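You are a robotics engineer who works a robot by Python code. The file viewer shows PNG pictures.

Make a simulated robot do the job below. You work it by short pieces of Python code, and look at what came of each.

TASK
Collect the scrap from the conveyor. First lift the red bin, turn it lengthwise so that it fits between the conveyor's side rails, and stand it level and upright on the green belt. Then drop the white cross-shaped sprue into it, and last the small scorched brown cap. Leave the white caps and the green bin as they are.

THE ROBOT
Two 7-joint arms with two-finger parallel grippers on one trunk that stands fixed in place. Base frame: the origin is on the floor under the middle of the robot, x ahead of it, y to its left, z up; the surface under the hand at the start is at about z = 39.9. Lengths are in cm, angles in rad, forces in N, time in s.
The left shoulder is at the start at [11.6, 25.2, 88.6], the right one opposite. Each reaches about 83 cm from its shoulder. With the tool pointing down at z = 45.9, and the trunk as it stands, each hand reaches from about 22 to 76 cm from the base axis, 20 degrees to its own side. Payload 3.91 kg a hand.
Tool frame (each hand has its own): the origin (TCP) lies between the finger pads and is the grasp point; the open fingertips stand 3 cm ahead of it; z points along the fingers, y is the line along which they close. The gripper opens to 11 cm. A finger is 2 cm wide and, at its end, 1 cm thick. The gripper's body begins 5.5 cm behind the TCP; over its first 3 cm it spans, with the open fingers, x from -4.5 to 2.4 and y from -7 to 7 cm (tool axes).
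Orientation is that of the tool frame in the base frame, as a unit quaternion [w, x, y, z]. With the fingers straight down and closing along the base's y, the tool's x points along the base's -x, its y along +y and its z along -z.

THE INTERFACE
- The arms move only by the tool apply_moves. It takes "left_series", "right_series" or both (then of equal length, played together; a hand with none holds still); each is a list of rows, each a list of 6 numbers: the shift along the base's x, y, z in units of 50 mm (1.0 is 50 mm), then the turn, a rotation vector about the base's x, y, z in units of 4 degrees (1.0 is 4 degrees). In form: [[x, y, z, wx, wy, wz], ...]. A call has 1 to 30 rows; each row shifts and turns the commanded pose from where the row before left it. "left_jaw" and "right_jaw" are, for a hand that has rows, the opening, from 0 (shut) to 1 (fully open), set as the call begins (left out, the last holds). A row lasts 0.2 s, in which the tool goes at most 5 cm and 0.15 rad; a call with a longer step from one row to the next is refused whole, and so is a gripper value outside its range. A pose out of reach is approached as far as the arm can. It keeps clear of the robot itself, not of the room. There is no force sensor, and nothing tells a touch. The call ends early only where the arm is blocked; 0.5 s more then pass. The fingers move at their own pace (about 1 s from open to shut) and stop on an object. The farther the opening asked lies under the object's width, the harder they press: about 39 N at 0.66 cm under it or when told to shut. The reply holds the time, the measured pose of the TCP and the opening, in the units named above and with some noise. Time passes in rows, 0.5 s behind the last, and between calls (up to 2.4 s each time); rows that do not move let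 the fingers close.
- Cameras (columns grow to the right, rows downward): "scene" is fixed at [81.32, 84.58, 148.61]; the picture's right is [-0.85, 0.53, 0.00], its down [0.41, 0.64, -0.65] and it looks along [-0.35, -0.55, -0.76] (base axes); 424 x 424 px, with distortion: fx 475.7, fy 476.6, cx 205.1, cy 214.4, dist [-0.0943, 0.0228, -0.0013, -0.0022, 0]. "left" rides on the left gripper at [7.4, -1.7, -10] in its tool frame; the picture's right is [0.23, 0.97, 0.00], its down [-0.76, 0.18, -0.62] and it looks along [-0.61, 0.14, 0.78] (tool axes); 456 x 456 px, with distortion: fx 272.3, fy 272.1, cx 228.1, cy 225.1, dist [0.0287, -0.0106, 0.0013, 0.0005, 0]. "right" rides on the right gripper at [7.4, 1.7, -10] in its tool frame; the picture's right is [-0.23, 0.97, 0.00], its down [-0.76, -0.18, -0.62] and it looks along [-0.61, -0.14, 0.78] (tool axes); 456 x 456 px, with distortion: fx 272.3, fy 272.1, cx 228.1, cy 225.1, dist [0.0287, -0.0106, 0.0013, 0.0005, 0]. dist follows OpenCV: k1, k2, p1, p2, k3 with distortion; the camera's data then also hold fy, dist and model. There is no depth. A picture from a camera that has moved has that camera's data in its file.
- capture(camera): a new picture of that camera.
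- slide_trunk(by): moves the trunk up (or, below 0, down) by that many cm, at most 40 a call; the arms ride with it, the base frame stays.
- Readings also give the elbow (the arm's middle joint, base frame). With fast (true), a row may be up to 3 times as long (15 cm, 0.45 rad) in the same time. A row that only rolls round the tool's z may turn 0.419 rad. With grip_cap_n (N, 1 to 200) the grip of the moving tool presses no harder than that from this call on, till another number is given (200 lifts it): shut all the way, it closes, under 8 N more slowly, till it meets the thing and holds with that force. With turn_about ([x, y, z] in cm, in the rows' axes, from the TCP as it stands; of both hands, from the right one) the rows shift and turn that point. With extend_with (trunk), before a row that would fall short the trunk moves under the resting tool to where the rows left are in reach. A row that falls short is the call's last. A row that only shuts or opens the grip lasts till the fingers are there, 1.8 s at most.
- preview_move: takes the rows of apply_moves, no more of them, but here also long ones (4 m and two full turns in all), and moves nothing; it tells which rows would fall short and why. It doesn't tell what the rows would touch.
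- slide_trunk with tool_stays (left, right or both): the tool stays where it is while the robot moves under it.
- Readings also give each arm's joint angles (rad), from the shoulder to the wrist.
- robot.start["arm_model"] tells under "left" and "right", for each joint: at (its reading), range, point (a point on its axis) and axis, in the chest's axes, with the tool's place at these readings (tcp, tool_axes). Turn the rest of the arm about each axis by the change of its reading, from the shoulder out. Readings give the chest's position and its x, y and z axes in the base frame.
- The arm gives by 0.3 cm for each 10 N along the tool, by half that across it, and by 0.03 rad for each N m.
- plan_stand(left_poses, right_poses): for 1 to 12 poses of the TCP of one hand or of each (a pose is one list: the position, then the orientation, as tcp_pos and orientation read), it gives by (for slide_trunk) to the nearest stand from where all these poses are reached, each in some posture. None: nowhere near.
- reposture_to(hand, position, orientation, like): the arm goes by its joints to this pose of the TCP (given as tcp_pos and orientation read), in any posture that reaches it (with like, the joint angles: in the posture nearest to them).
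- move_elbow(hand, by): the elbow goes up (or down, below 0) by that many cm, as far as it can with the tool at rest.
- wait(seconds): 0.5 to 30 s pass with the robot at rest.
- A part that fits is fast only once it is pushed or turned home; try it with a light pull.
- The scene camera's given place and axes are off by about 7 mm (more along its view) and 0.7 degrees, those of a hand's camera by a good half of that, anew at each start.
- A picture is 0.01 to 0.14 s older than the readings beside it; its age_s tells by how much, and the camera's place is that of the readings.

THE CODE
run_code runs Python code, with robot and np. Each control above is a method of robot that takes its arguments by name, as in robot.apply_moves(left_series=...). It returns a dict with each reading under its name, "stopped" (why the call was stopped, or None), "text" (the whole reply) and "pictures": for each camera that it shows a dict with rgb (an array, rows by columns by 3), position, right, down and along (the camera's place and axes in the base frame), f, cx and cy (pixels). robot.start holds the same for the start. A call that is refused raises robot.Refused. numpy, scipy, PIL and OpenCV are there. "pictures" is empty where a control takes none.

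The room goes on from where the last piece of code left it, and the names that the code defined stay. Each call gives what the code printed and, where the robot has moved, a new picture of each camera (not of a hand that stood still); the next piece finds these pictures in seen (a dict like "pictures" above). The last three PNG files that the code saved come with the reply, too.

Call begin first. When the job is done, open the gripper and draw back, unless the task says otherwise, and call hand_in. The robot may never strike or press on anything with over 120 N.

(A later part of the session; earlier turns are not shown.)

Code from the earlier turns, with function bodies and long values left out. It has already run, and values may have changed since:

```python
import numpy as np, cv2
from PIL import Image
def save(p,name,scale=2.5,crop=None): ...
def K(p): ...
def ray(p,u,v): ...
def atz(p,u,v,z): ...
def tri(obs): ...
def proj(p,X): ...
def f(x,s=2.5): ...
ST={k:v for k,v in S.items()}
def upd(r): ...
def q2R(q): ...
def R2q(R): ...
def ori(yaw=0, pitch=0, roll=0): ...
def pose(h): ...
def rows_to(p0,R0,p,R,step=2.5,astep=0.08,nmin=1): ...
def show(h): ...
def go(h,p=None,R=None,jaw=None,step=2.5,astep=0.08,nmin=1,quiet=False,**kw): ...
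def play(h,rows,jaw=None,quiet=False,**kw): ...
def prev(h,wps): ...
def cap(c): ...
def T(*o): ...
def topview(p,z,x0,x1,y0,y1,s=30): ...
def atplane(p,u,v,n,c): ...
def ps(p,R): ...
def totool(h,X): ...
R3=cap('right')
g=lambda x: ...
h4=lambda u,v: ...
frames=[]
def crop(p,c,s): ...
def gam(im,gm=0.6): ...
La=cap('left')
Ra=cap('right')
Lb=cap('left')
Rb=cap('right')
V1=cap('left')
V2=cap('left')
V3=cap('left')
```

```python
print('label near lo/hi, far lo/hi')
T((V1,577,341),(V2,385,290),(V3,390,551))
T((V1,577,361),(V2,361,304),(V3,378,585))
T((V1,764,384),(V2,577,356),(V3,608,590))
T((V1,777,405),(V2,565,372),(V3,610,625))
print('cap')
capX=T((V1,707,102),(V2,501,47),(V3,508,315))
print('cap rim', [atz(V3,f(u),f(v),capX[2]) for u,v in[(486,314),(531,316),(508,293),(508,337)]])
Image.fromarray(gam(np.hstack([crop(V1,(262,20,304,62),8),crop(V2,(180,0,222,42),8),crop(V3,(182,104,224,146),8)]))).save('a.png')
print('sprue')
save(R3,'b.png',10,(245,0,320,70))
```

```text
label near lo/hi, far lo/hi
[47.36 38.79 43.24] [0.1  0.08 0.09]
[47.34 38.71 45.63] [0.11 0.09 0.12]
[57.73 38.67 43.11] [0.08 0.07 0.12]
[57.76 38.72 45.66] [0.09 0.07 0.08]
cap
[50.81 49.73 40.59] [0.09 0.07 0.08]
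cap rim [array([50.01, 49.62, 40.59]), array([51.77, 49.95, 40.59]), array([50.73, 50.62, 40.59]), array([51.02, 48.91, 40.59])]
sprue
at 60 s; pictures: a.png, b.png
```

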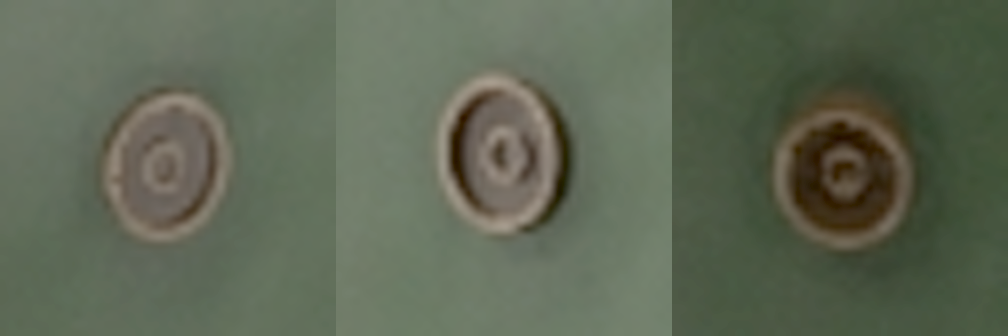

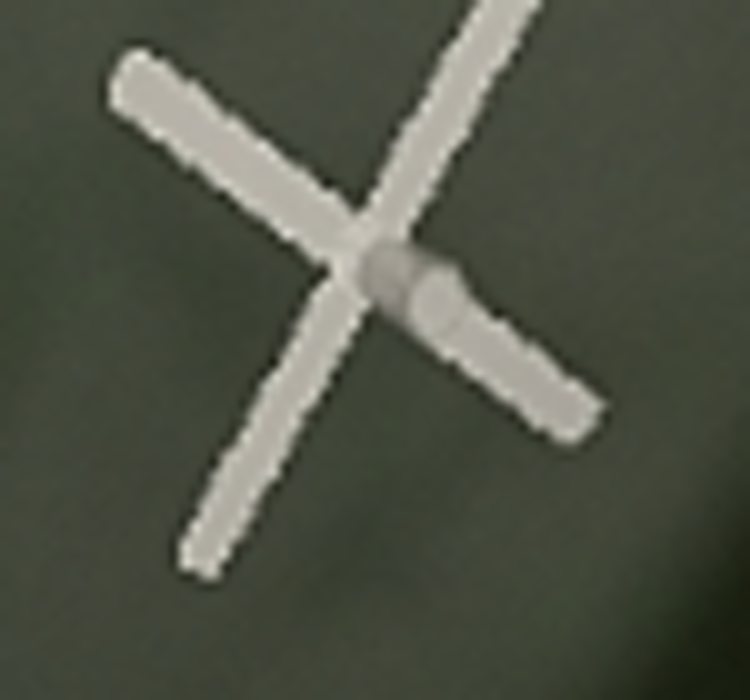

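```python
print('bin back rim',atz(Lb,196,251,52),atz(Lb,334,271,52))
go('right',[58,0,58],ori(20),jaw=0.4)
go('right',[52,3,52],ori(0))
W1=cap('right')
go('right',[56,-3,50],ori(20))
W2=cap('right')
save(W1,'a.png');save(W2,'b.png')
```

```text
bin back rim [45.34 15.13 52.  ] [59.67 15.2  52.  ]
right t 61.7 pos [57.91  0.22 58.22] pitch,roll,yaw [ 0.02 -0.11 20.15] open 4.38 elbow [43.95, -26.16, 85.07] q [ 2.13  0.12 -1.76  1.27 -1.66  1.33 -2.31] stopped None
right t 63.1 pos [52.09  3.09 51.78] pitch,roll,yaw [ 0.    0.11 -0.23] open 4.38 elbow [43.08, -24.5, 80.95] q [ 2.02  0.07 -1.83  1.35 -1.78  1.24 -1.79] stopped None
right t 64.5 pos [56.12 -3.21 50.08] pitch,roll,yaw [ 0.19  0.27 19.92] open 4.38 elbow [42.63, -28.39, 81.13] q [ 2.01  0.18 -1.85  1.29 -1.75  1.18 -2.31] stopped None
at 65 s; pictures: scene, right, a.png, b.png
```

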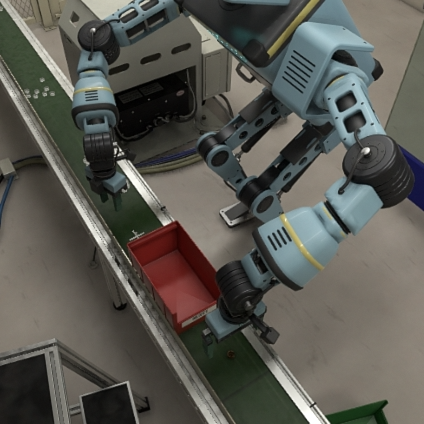

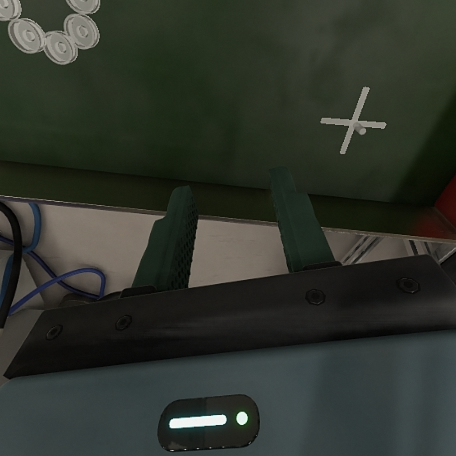

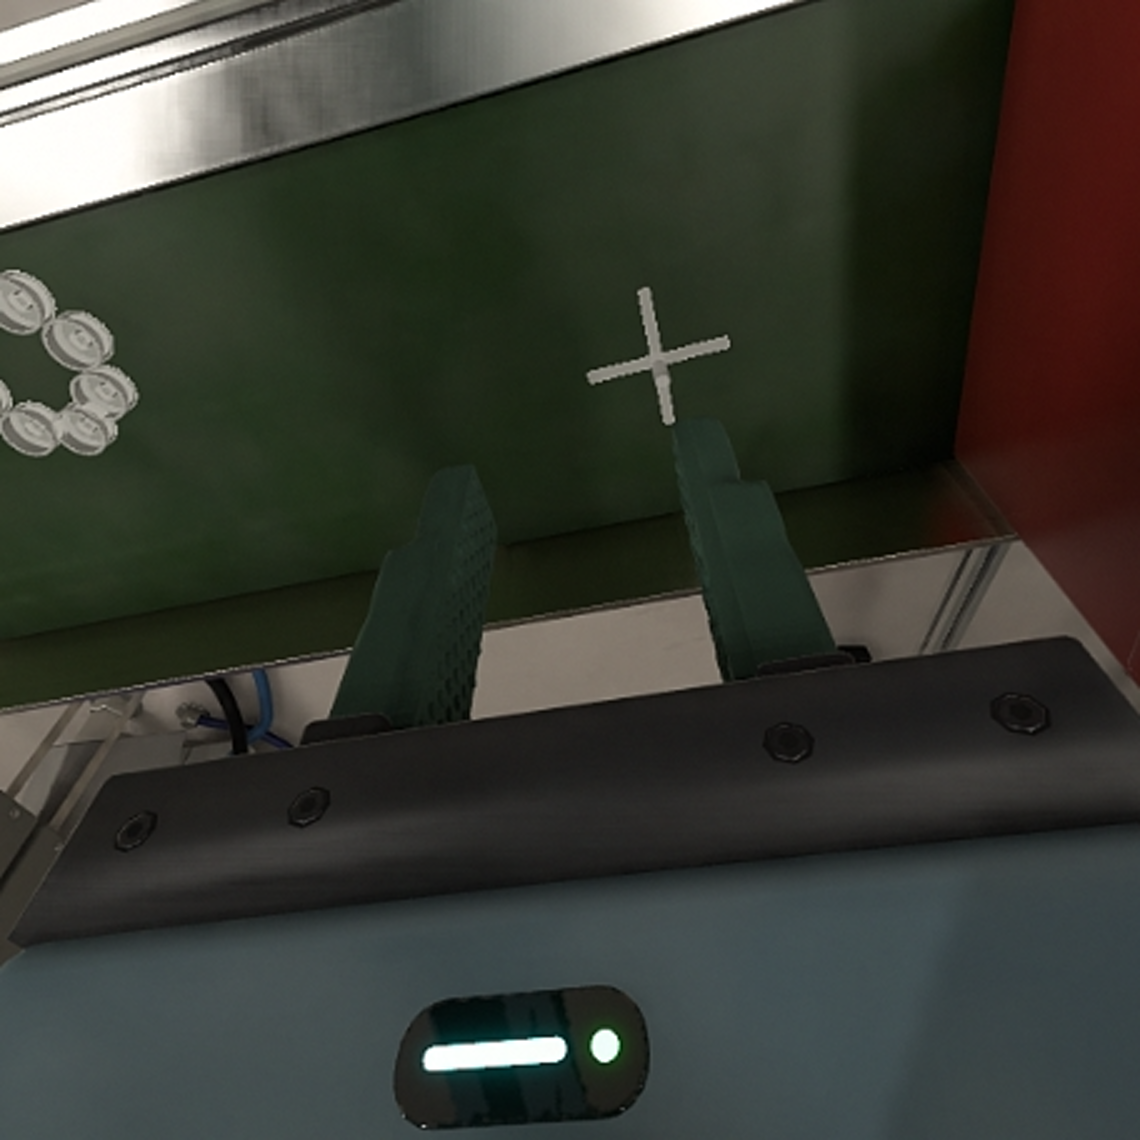

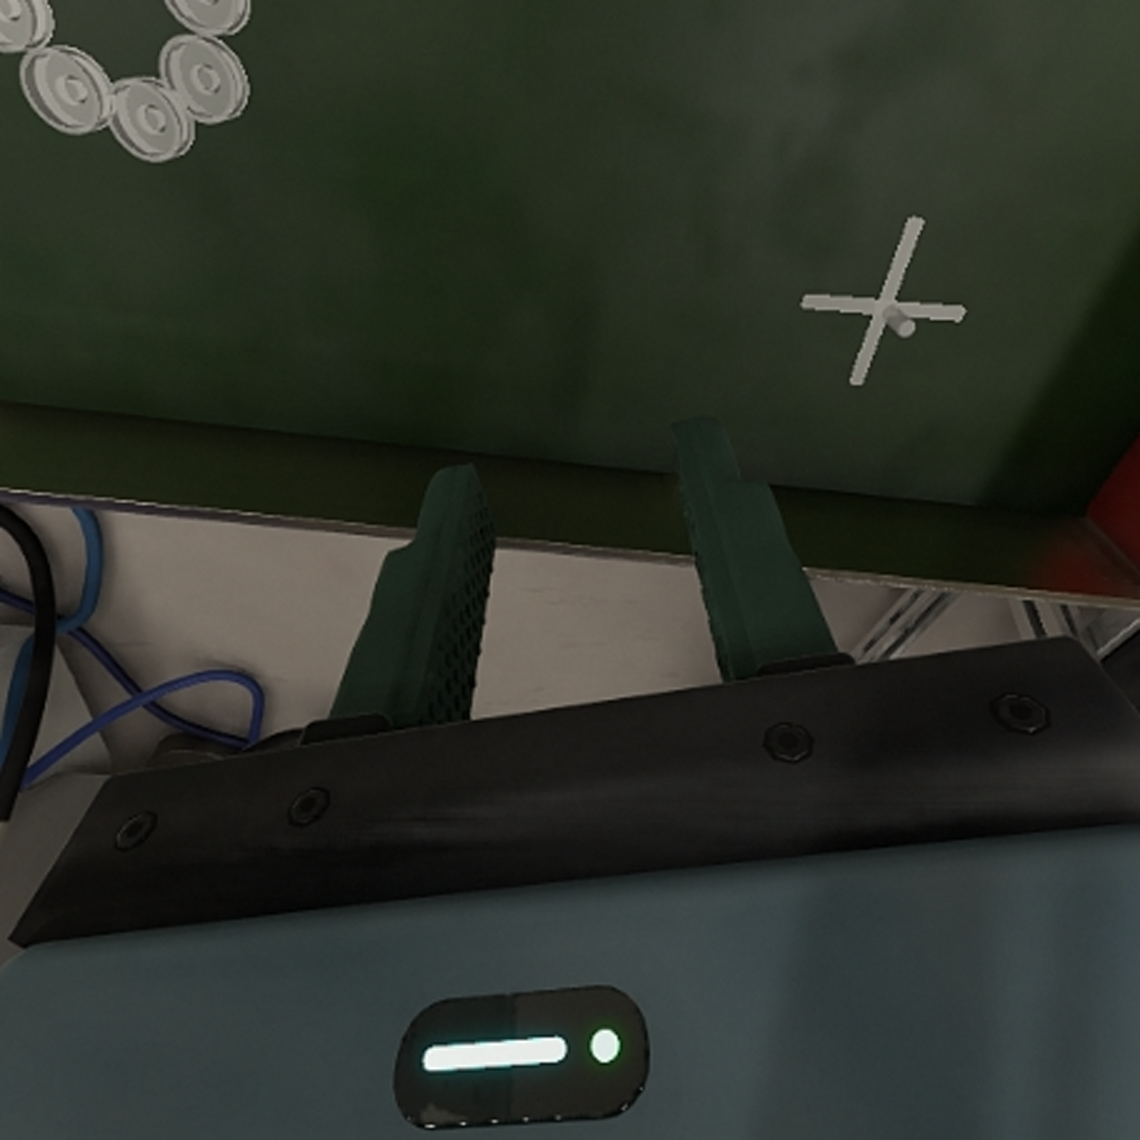

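```python
T((W1,658,360),(W2,886,307))
T((W1,645,289),(W2,916,217));T((W1,669,423),(W2,856,384));T((W1,588,378),(W2,803,301));T((W1,729,342),(W2,965,314))
print('post top')
print(tri([(W1,f(663),f(386)),(W2,f(907),f(328)),(R3,f(437,10)+245,f(302,10))]))
print(tri([(W1,f(658),f(360)),(W2,f(886),f(307)),(R3,f(365,10)+245,f(252,10))]))
p,R=pose('right');zt=R.apply([0,0,1])
for u,v in [(472,464),(496,532),(672,425)]:
    print(totool('right',atplane(W2,f(u),f(v),zt,p@zt+3)))
Image.fromarray(gam(np.hstack([crop(W1,(225,105,305,185),7),crop(W2,(312,80,392,160),7)]),0.8)).save('a.png')
```

```text
[53.88  5.75 40.26] [0.08 0.08]
[51.61  5.7  40.03] [0.05 0.05]
[56.21  5.77 40.27] [0.08 0.08]
[54.01  3.37 40.13] [0.08 0.08]
[53.81  8.05 40.3 ] [0.08 0.08]
post top
(array([53.8 ,  5.75, 42.39]), [0.09906481960485228, 0.23329587729172638, 0.31154200389889475])
(array([53.77,  5.8 , 40.6 ]), [0.13626628055362097, 0.2024501727400874, 0.270804937373458])
[ 0.39 -2.07  3.  ]
[-1.51 -2.1   3.  ]
[0.32 2.36 3.  ]
at 65 s; pictures: a.png
```

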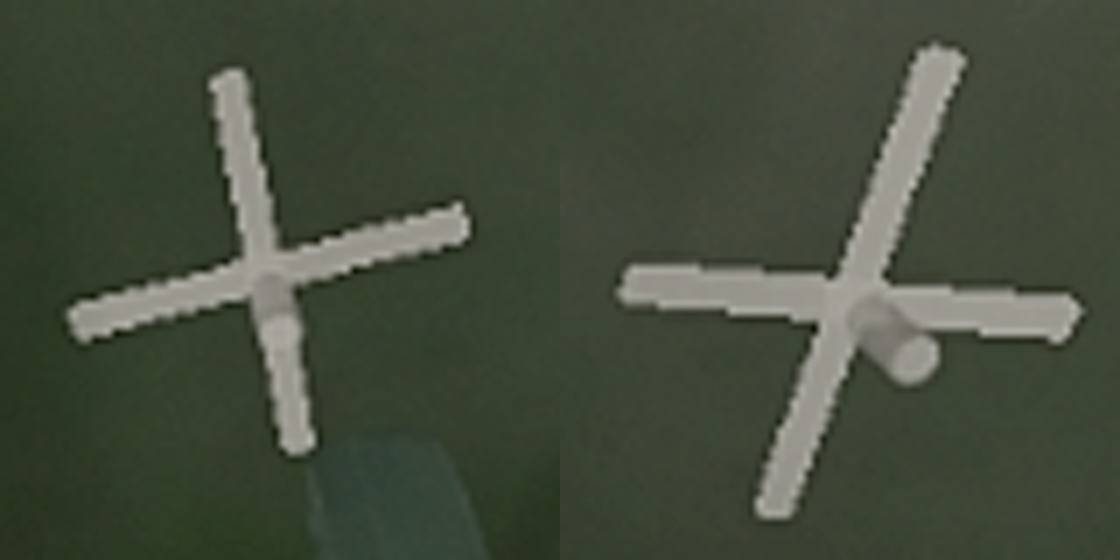

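```python
go('right',[53.3,4,50],ori(0),jaw=0.22)
go('right',[53.3,5.6,46.5],ori(0),step=1.2)
W3=cap('right');save(W3,'a.png',5,(160,100,320,260))
save(cap('scene'),'b.png',5,(80,140,230,290))
```

```text
right t 66.0 pos [53.26  4.16 50.09] pitch,roll,yaw [-0.11 -0.23  0.11] open 2.38 elbow [42.54, -22.47, 80.06] q [ 1.98  0.01 -1.83  1.22 -1.78  1.23 -1.85] stopped None
right t 67.1 pos [53.29  5.63 46.41] pitch,roll,yaw [ 0.   -0.11  0.11] open 2.38 elbow [41.06, -20.02, 77.86] q [ 1.9  -0.07 -1.85  1.07 -1.8   1.18 -1.91] stopped None
at 67 s; pictures: scene, right, a.png, b.png
```

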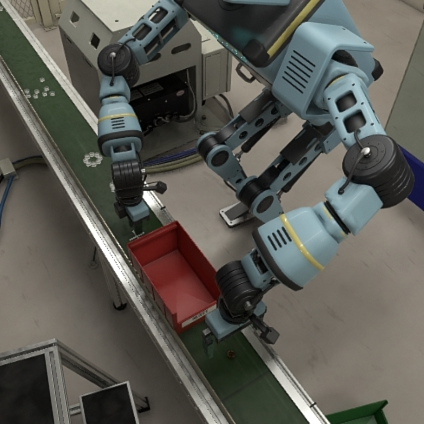

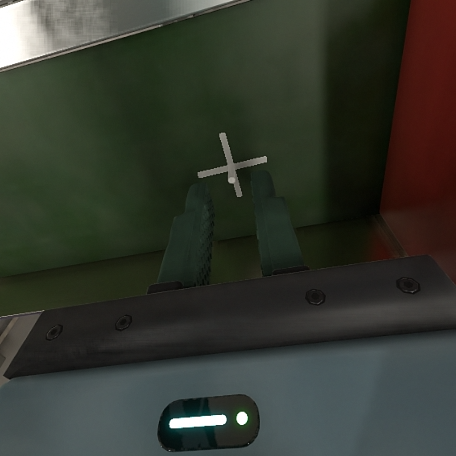

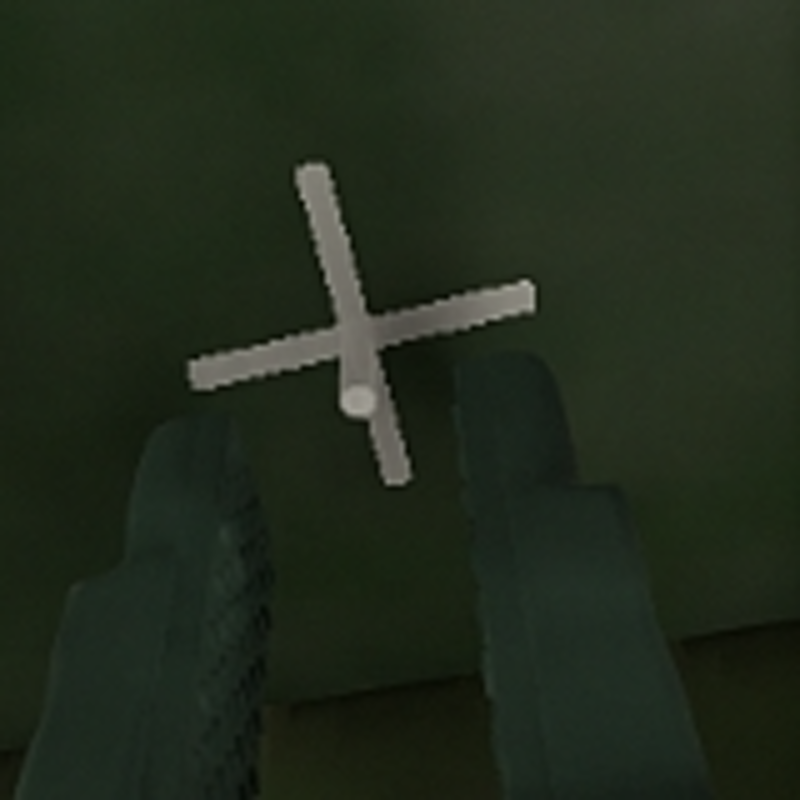

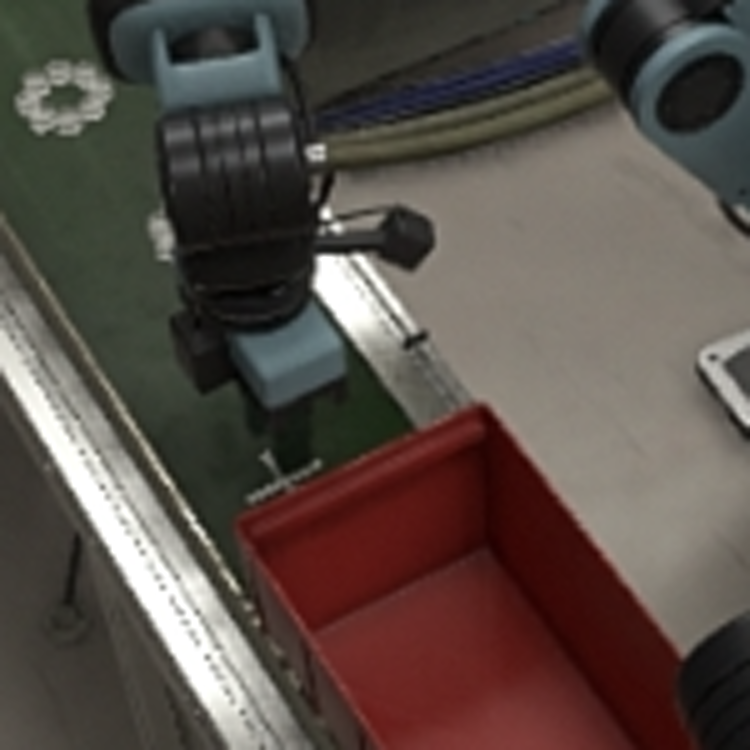

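```python
h5=lambda u,v:(f(u,5)+160,f(v,5)+100)
print(atz(W3,*h5(357,337),40.2),tri([(W3,*h5(358,400)),(W2,f(907),f(328))]))
p,R=pose('right');zt=R.apply([0,0,1])
for u,v in [(228,412),(270,530),(455,368)]:
    print(atplane(W3,*h5(u,v),zt,p@zt+3))
go('right',[53.35,5.6,43.7],ori(0),step=0.8)
W4=cap('right');save(gam(W4['rgb'],0.7),'a.png',5,(160,100,320,260))
```

```text
[53.81  5.71 40.2 ] (array([53.91,  5.73, 41.85]), [0.08870390983420981, 0.08870390983419017])
[52.79  4.48 43.41]
[54.4   4.52 43.41]
[52.82  6.97 43.41]
right t 68.3 pos [53.44  5.44 43.64] pitch,roll,yaw [-0.34  0.23  0.12] open 2.38 elbow [40.67, -19.43, 76.41] q [ 1.85 -0.09 -1.87  0.98 -1.82  1.13 -1.95] stopped None
at 68 s; pictures: scene, right, a.png
```

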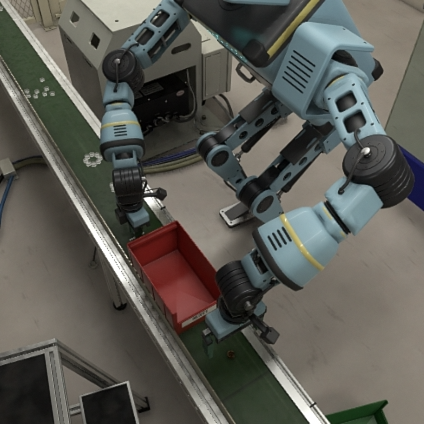

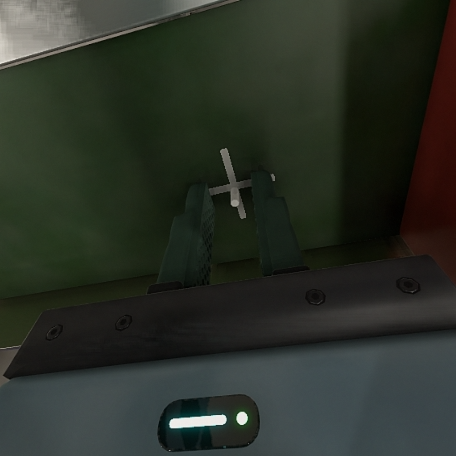

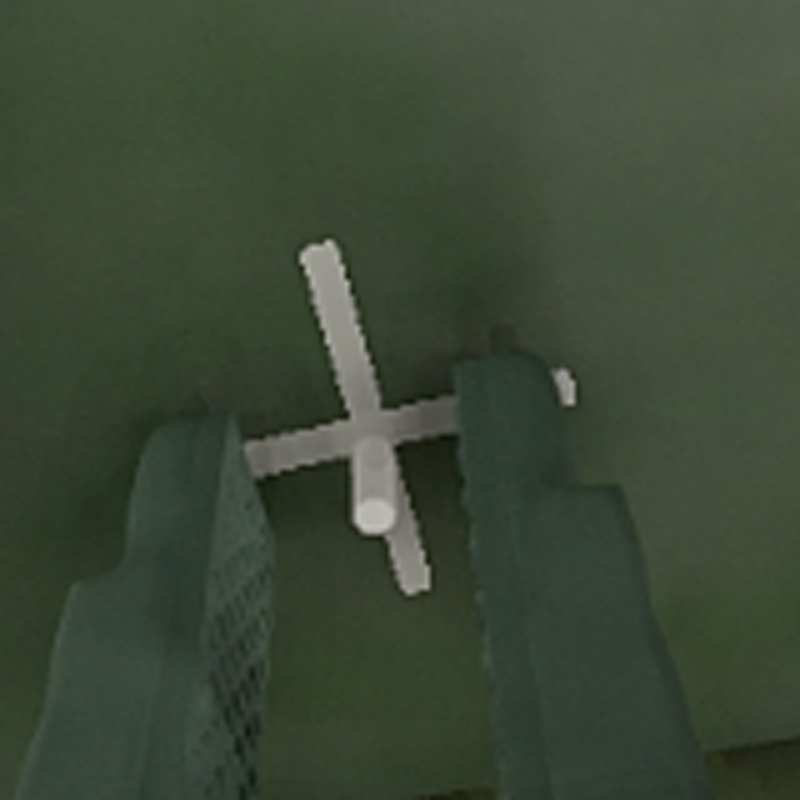

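```python
play('right',[[0,0.02,0,0,0,0]]+[[0]*6]*5,jaw=0,grip_cap_n=15)
W5=cap('right')
play('right',[[0,0,0.2,0,0,0]]*4)
W6=cap('right')
Image.fromarray(gam(np.hstack([crop(a,(170,110,300,260),4) for a in (W5,W6)]),0.7)).save('a.png')
```

```text
right t 69.6 pos [53.38  5.64 43.62] pitch,roll,yaw [-0.34  0.23  0.12] open 0.35 elbow [40.64, -19.16, 76.32] q [ 1.85 -0.1  -1.87  0.98 -1.82  1.13 -1.95] stopped None
right t 70.8 pos [53.45  5.53 47.87] pitch,roll,yaw [-0.34  0.34  0.12] open 0.35 elbow [41.65, -20.8, 78.53] q [ 1.93 -0.05 -1.84  1.11 -1.8   1.19 -1.89] stopped None
at 71 s; pictures: scene, right, a.png
```

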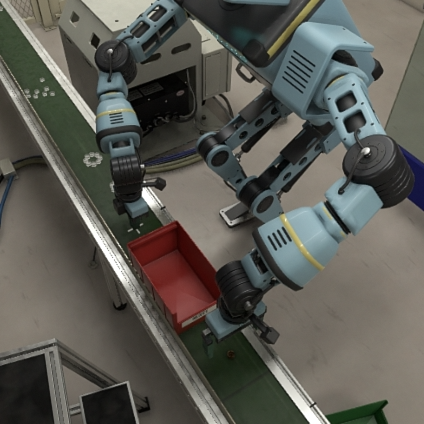

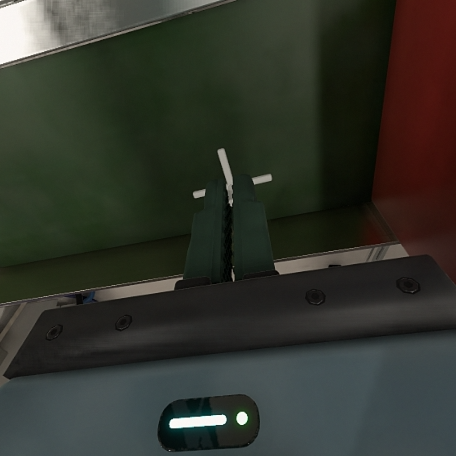

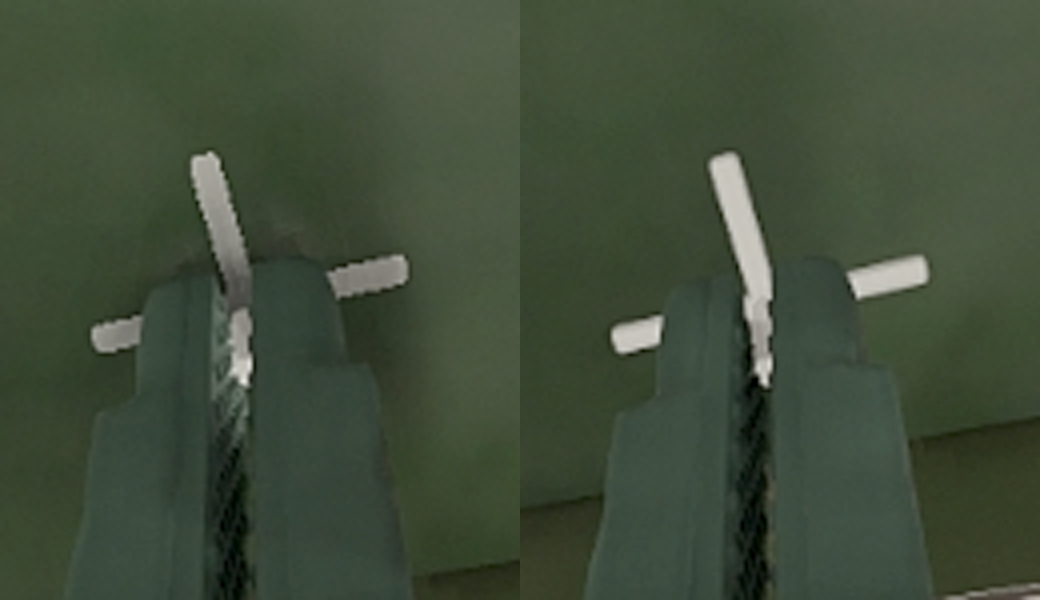

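```python
prev('right',[([53.3,5,59],ori(0)),([52.6,24,59],ori(0)),([52.6,24,48.7],ori(0))])
go('right',[53.3,5,59],ori(0),step=2)
```

```text
right hand would fall short: row 2, 3, 4 (row 2: the arm would meet the robot's body; short by 0.5 cm and 0.0 rad; no clear posture reaches the last pose from here; with extend_with the robot looks for a place from which the rows are in reach)
right t 72.4 pos [53.37  4.98 58.88] pitch,roll,yaw [ 0.34 -0.11  0.23] open 0.35 elbow [43.54, -23.15, 84.51] q [ 2.11  0.04 -1.74  1.35 -1.7   1.37 -1.8 ] stopped None
at 72 s; pictures: scene, right
```

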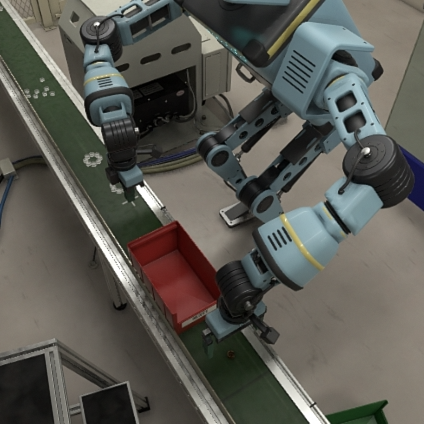

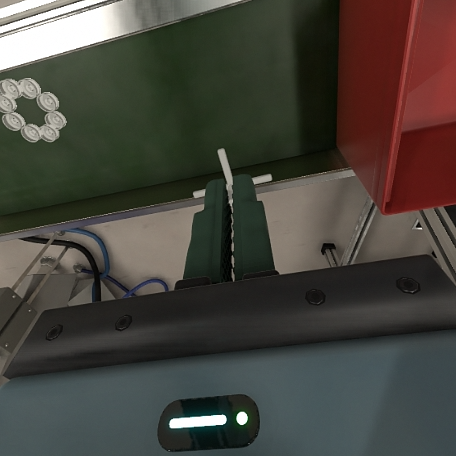

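```python
for y,rl,z in [(22,0,50),(23,10,50),(24,15,51),(24,20,51),(22,10,50)]:
    print(y,rl,z);prev('right',[([52.6,y,59],ori(0,0,rl)),([52.6,y,z],ori(0,0,rl))])
```

```text
22 0 50
right hand would fall short: row 2, 3 (row 2: the arm would meet the robot's body; short by 7.6 cm and 0.0 rad; no clear posture reaches the last pose from here; it does with the tool turned by [0.367, -0.367, 0.0] rad about the base axes; with extend_with the robot looks for a place from which the rows are in reach)
23 10 50
right hand would fall short: row 2, 3 (row 2: the arm would meet the robot's body; short by 6.3 cm and 0.07 rad; no clear posture reaches the last pose from here; it does with the tool turned by [0.367, -0.367, -0.07] rad about the base axes; with extend_with the robot looks for a place from which the rows are in reach)
24 15 51
right hand would fall short: row 2, 3 (row 2: the arm would meet the robot's body; short by 5.9 cm and 0.087 rad; no clear posture reaches the last pose from here; it does with the tool turned by [0.367, -0.367, -0.087] rad about the base axes; with extend_with the robot looks for a place from which the rows are in reach)
24 20 51
right hand would fall short: row 2, 3 (row 2: the arm would meet the robot's body; short by 4.1 cm and 0.07 rad; no clear posture reaches the last pose from here; it does with the tool turned by [0.367, -0.349, -0.122] rad about the base axes; with extend_with the robot looks for a place from which the rows are in reach)
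22 10 50
right hand would fall short: row 2, 3 (row 2: the arm would meet the robot's body; short by 5.0 cm and 0.052 rad; no clear posture reaches the last pose from here; it does with the tool turned by [0.367, -0.367, -0.07] rad about the base axes; with extend_with the robot looks for a place from which the rows are in reach)
at 72 s; pictures: scene
```

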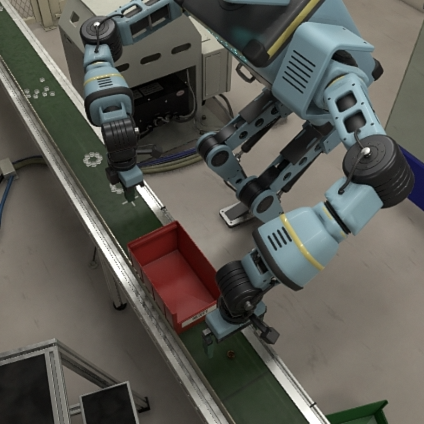

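```python
for y,pt,rl,z in [(24,0,0,50),(23,0,10,50),(23,-10,15,50),(23,-15,20,50)]:
    print(y,pt,rl,z,robot.plan_stand(right_poses=[ps([52.6,y,59],ori(0,pt,rl)),ps([52.6,y,z],ori(0,pt,rl))])['text'])
    prev('right',[([52.6,y,59],ori(0,pt,rl)),([52.6,y,z],ori(0,pt,rl))])
print(ST['trunk travel left (down, up)'])
```

```text
24 0 0 50 by: None
right hand would fall short: row 1, 2, 3 (row 1: the arm would meet the robot's body; short by 0.3 cm and 0.0 rad; no clear posture reaches the last pose from here; with extend_with the robot looks for a place from which the rows are in reach)
23 0 10 50 by: None
right hand would fall short: row 2, 3 (row 2: the arm would meet the robot's body; short by 6.3 cm and 0.07 rad; no clear posture reaches the last pose from here; it does with the tool turned by [0.367, -0.367, -0.07] rad about the base axes; with extend_with the robot looks for a place from which the rows are in reach)
23 -10 15 50 by: None
right hand would fall short: row 2, 3 (row 2: the arm would meet the robot's body; short by 3.4 cm and 0.052 rad; no clear posture reaches the last pose from here; it does with the tool turned by [0.175, -0.192, -0.017] rad about the base axes; with extend_with the robot looks for a place from which the rows are in reach)
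23 -15 20 50 by: None
right hand would fall short: row 3 (row 3: the arm would meet the robot's body; short by 5.7 cm and 0.0 rad; the last pose is in reach with the trunk moved by -5.0 cm; with extend_with the robot looks for a place from which the rows are in reach)
[-17.0, 34.4]
at 72 s; pictures: scene
```

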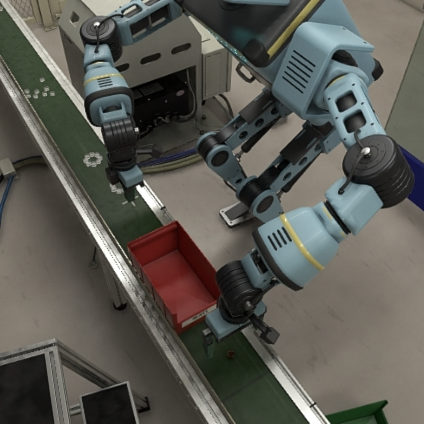

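```python
for y,pt,rl,z in [(22,0,0,50),(22,0,0,58),(21,0,10,51),(22,0,20,52),(22,-10,20,52),(22,-20,20,52),(22,-20,25,52),(22,-10,30,53)]:
    print(y,pt,rl,z,robot.plan_stand(right_poses=[ps([52.6,y,z],ori(0,pt,rl))])['text'],end=' | ')
    prev('right',[([52.6,y-1,59],ori(0,pt,rl)),([52.6,y,z],ori(0,pt,rl))])
```

```text
22 0 0 50 by: None | right hand would fall short: row 2, 3 (row 2: the arm would meet the robot's body; short by 6.7 cm and 0.0 rad; no clear posture reaches the last pose from here; it does with the tool turned by [0.367, -0.367, 0.0] rad about the base axes; with extend_with the robot looks for a place from which the rows are in reach)
22 0 0 58 by: None | right hand would fall short: row 2, 3 (row 2: the arm would meet the robot's body; short by 6.7 cm and 0.0 rad; no clear posture reaches the last pose from here; it does with the tool turned by [0.524, 0.0, 0.0] rad about the base axes; with extend_with the robot looks for a place from which the rows are in reach)
21 0 10 51 by: None | right hand would fall short: row 2, 3 (row 2: the arm would meet the robot's body; short by 2.6 cm and 0.035 rad; no clear posture reaches the last pose from here; it does with the tool turned by [0.192, -0.175, -0.035] rad about the base axes; with extend_with the robot looks for a place from which the rows are in reach)
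22 0 20 52 by: -10.0 | right hand would fall short: row 3 (row 3: the arm would meet the robot's body; short by 5.3 cm and 0.0 rad; the last pose is in reach with the trunk moved by -5.0 cm; with extend_with the robot looks for a place from which the rows are in reach)
22 -10 20 52 by: -10.0 | every row is in reach
22 -20 20 52 by: None | every row is in reach
22 -20 25 52 by: -10.0 | every row is in reach
22 -10 30 53 by: -10.0 | every row is in reach
at 72 s; pictures: scene
```

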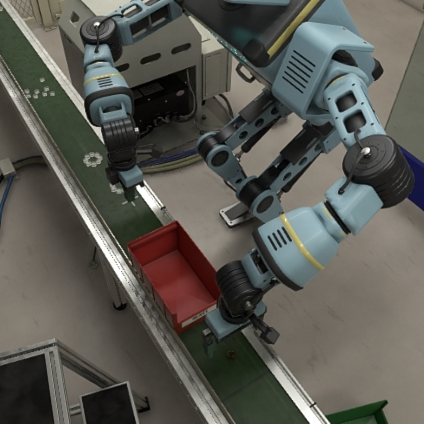

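```python
RDp=ori(0,-12,20)
prev('right',[([52.2,21.5,59.5],RDp),([52.2,22,51.3],RDp)])
go('right',[52.2,21.5,59.5],RDp,step=1.8,astep=0.06)
save(cap('right'),'a.png',2)
go('right',[52.2,22,52],RDp,step=1.2)
save(cap('right'),'b.png',2)
save(cap('scene'),'c.png',5,(80,140,250,340))
```

```text
every row is in reach
right t 74.8 pos [52.11 21.53 59.43] pitch,roll,yaw [-12.07  20.19  -0.3 ] open 0.35 elbow [41.61, -14.38, 82.61] q [ 2.04 -0.24 -1.73  1.18 -1.95  1.03 -1.57] stopped None
right t 77.0 pos [52.22 22.28 52.21] pitch,roll,yaw [-12.06  20.13   0.28] open 0.35 elbow [39.16, -12.75, 77.58] q [ 1.85 -0.3  -1.71  0.98 -2.07  0.96 -1.7 ] stopped None
at 77 s; pictures: scene, right, a.png, b.png, c.png
```

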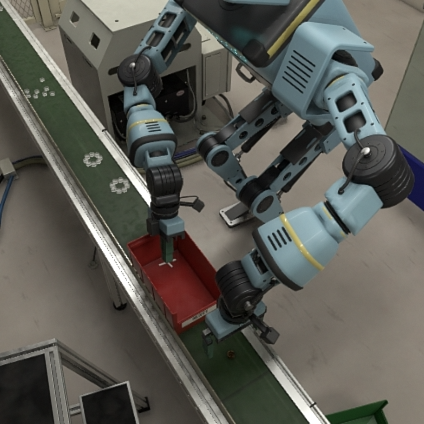

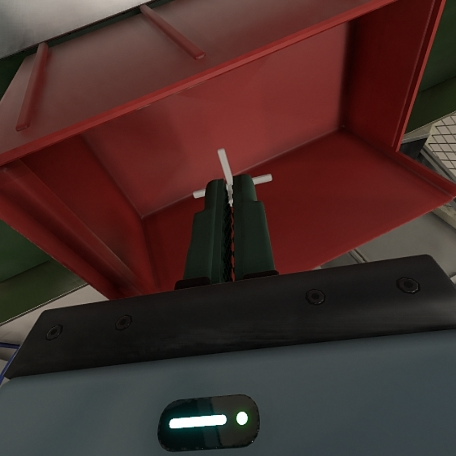

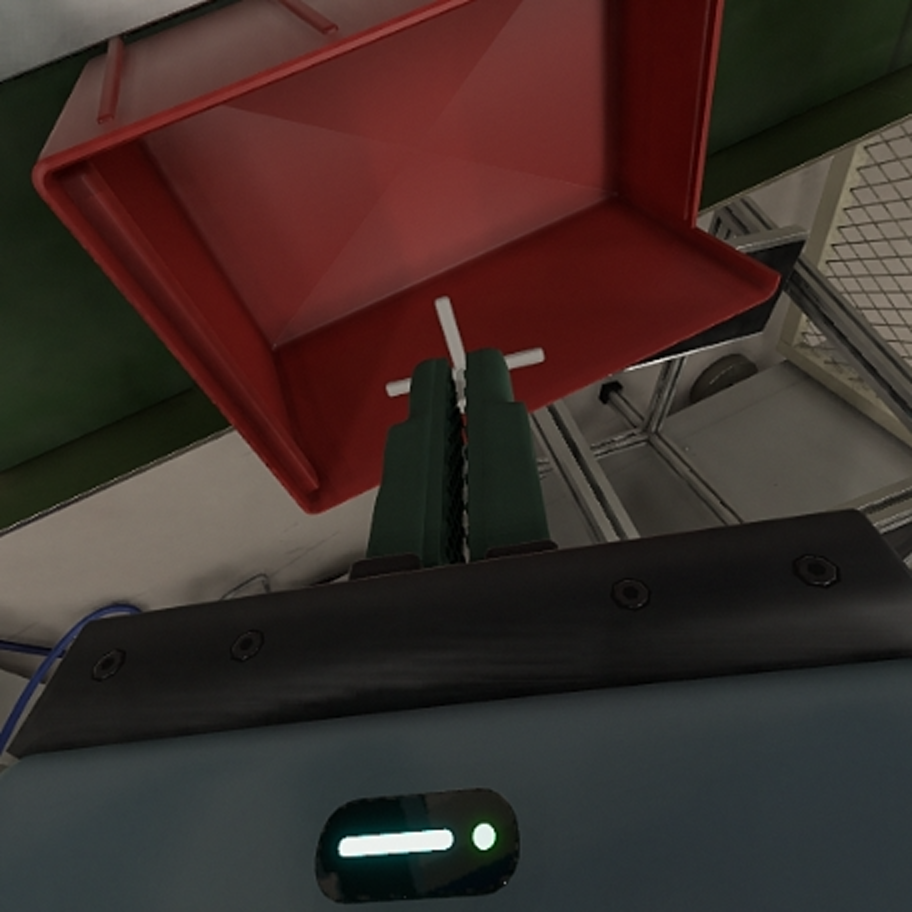

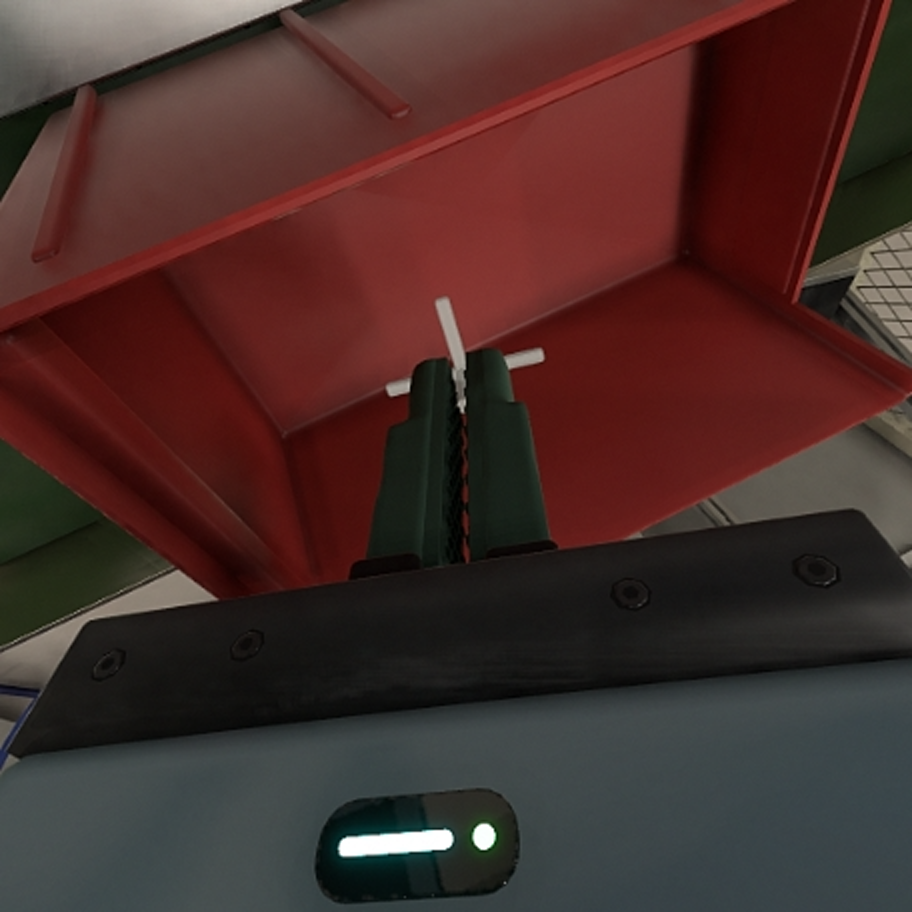

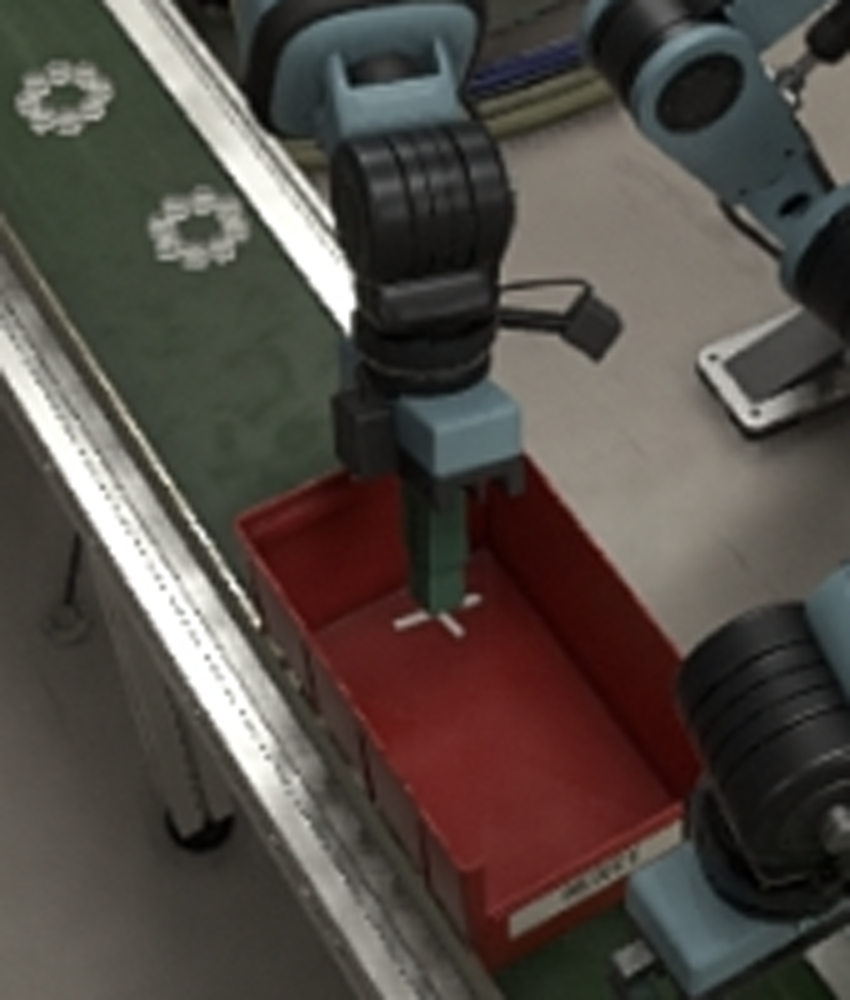

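```python
play('right',[[0]*6]*5,jaw=0.3)
save(cap('right'),'a.png',2)
go('right',[52.2,21,60],RDp,step=2)
save(cap('right'),'b.png',2)
```

```text
right t 78.3 pos [52.21 22.28 52.21] pitch,roll,yaw [-12.06  20.13   0.28] open 3.25 elbow [38.94, -12.46, 77.45] q [ 1.85 -0.3  -1.71  0.98 -2.07  0.96 -1.69] stopped None
right t 79.6 pos [52.15 20.79 59.64] pitch,roll,yaw [-11.84  19.82  -0.26] open 3.25 elbow [41.34, -15.51, 81.28] q [ 1.99 -0.21 -1.64  1.21 -2.02  1.1  -1.6 ] stopped None
at 80 s; pictures: scene, right, a.png, b.png
```

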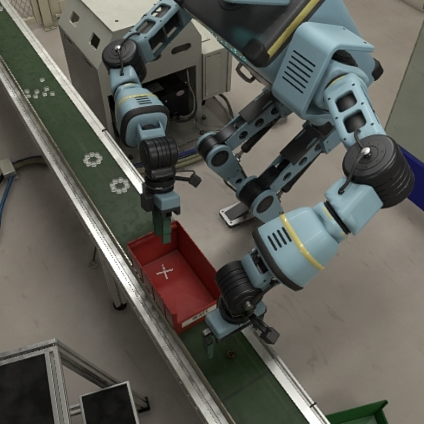

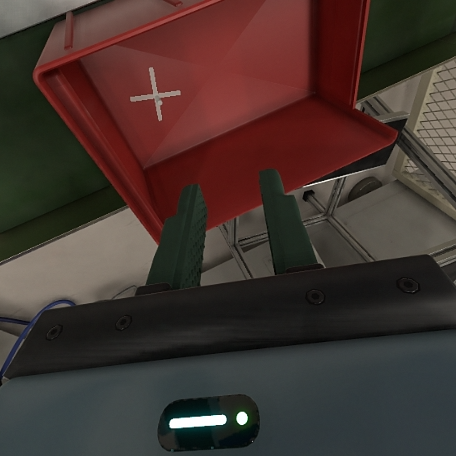

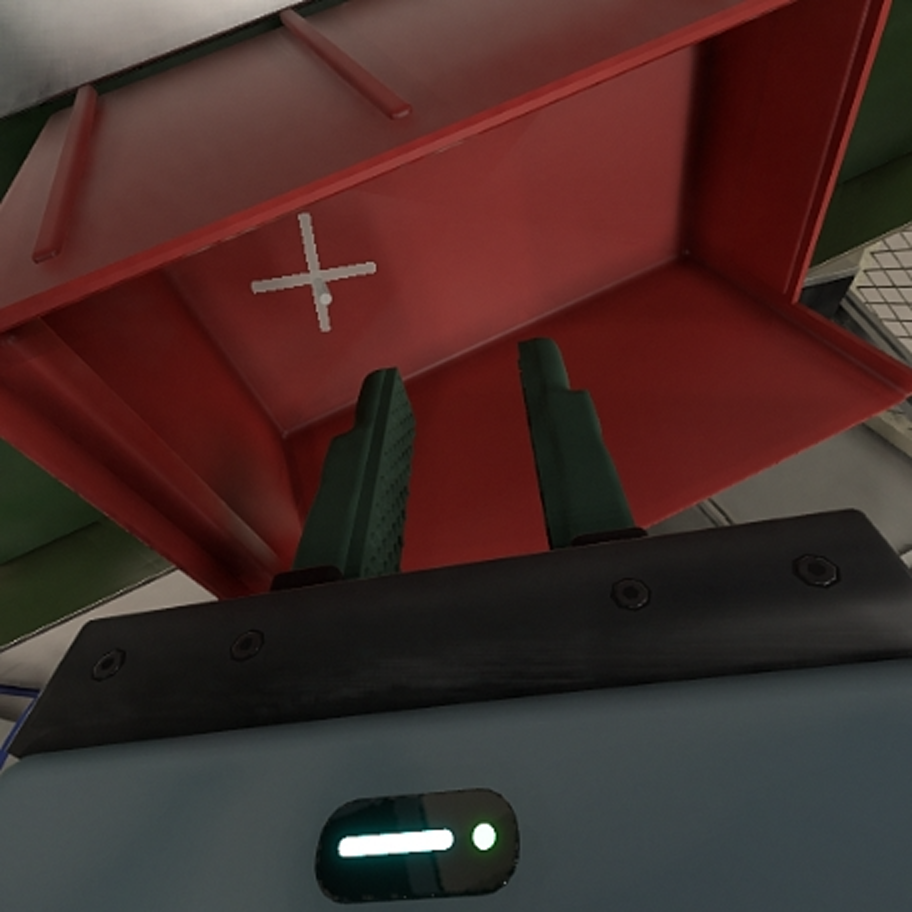

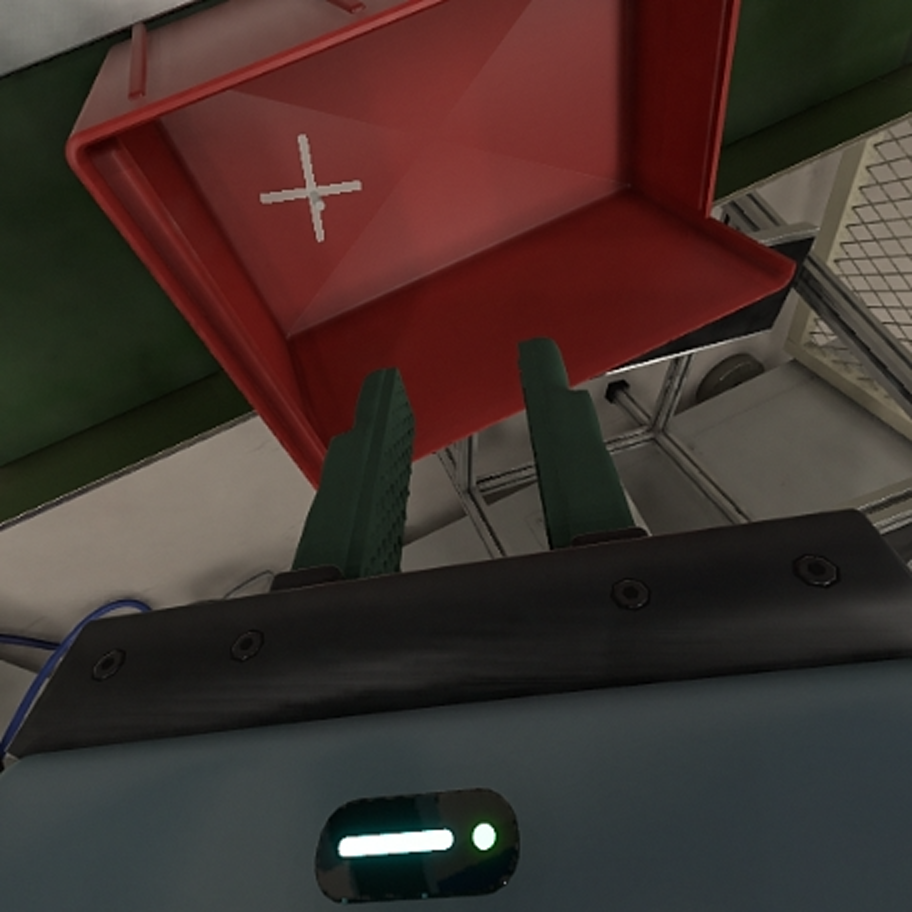

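```python
go('right',[50,-3,70],ori(0),jaw=1.0,step=3)
prev('left',[([50.8,49.7,47],ori(-90)),([50.8,49.7,43],ori(-90))])
go('left',[50.8,49.7,46.5],ori(-90),jaw=0.3,step=2)
C1=cap('left');save(gam(C1['rgb'],0.7),'a.png',5,(150,100,310,260))
```

```text
right t 81.8 pos [49.83 -3.06 70.12] pitch,roll,yaw [0.11 0.11 0.34] open 11.01 elbow [43.43, -33.51, 88.65] q [ 2.2   0.33 -1.53  1.79 -1.64  1.6  -1.69] stopped None
every row is in reach
left t 83.5 pos [50.95 49.88 46.2 ] pitch,roll,yaw [ -0.    -0.16 -90.24] open 3.3 elbow [31.09, 51.8, 88.8] q [-0.85  2.16  0.64  1.36  1.85 -0.68 -1.33] stopped None
at 84 s; pictures: scene, right, left, a.png
```

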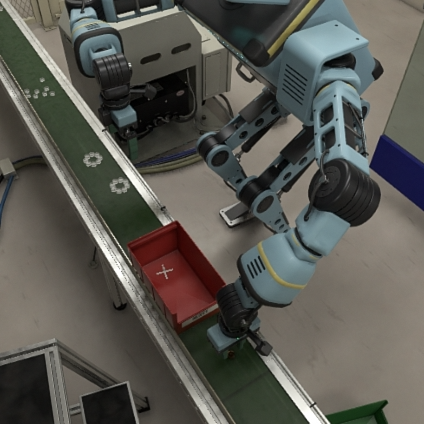

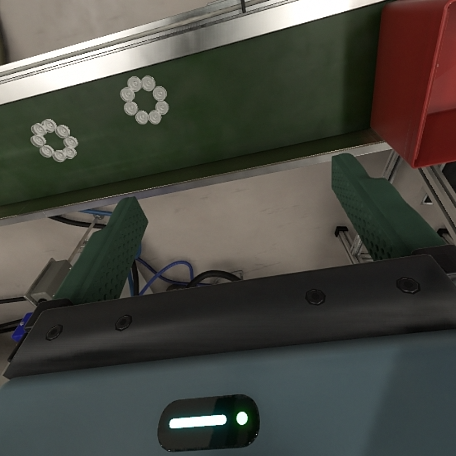

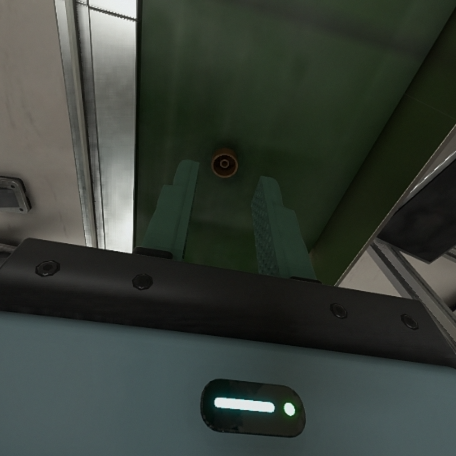

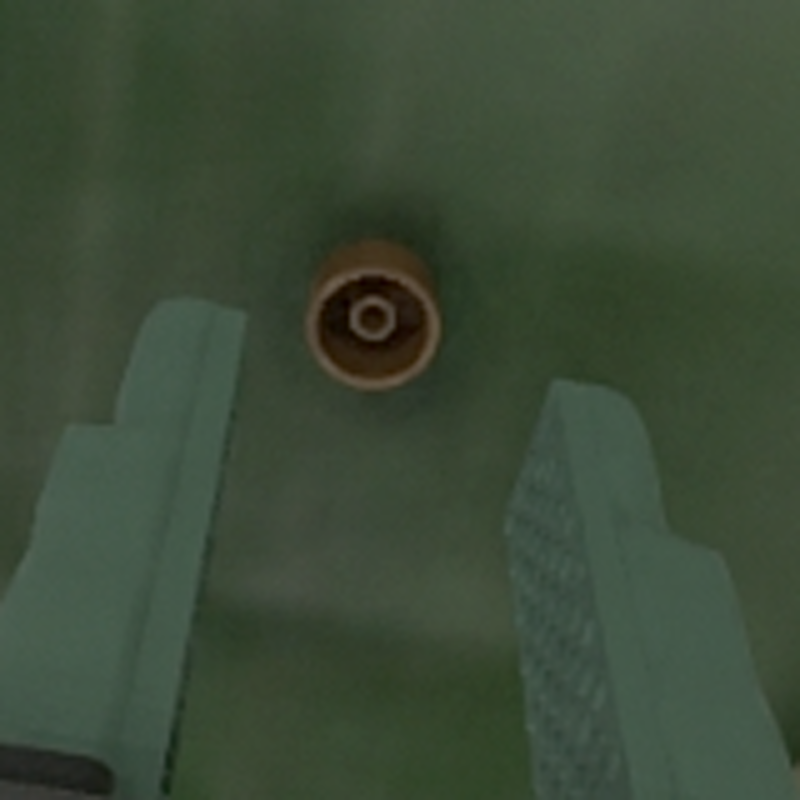

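```python
h5=lambda u,v:(f(u,5)+150,f(v,5)+100)
X,e=tri([(C1,*h5(373,329)),(V1,f(707),f(102)),(V2,f(501),f(47)),(V3,f(508),f(315))]);print(X,e)
Xc=atz(C1,*h5(373,329),40.75);print(Xc, atz(C1,*h5(373,239),39.9), atz(C1,*h5(373,268),40.75))
go('left',[Xc[0]+0.05,Xc[1],44.2],ori(-90),step=0.8)
p,_=pose('left')
play('left',[[(Xc[0]+0.05-p[0])/10,(Xc[1]-p[1])/10,(43.1-p[2])/10,0,0,0]]*2+[[0]*6])
C2=cap('left');save(gam(C2['rgb'],0.7),'a.png',5,(150,100,310,260))
```

```text
[50.83 49.73 40.65] [0.044160578671352244, 0.10000177590902679, 0.06528703549359331, 0.0832412511502015]
[50.86 49.75 40.75] [50.67 50.53 39.9 ] [50.69 50.53 40.75]
left t 84.7 pos [50.88 49.68 44.33] pitch,roll,yaw [  0.08  -0.24 -89.68] open 3.3 elbow [31.46, 51.36, 87.35] q [-0.92  2.19  0.65  1.31  1.87 -0.65 -1.34] stopped None
left t 85.5 pos [50.86 49.92 43.13] pitch,roll,yaw [  0.08  -0.24 -89.59] open 3.3 elbow [32.05, 50.49, 86.38] q [-0.96  2.21  0.67  1.27  1.9  -0.63 -1.36] stopped None
at 86 s; pictures: scene, left, a.png
```

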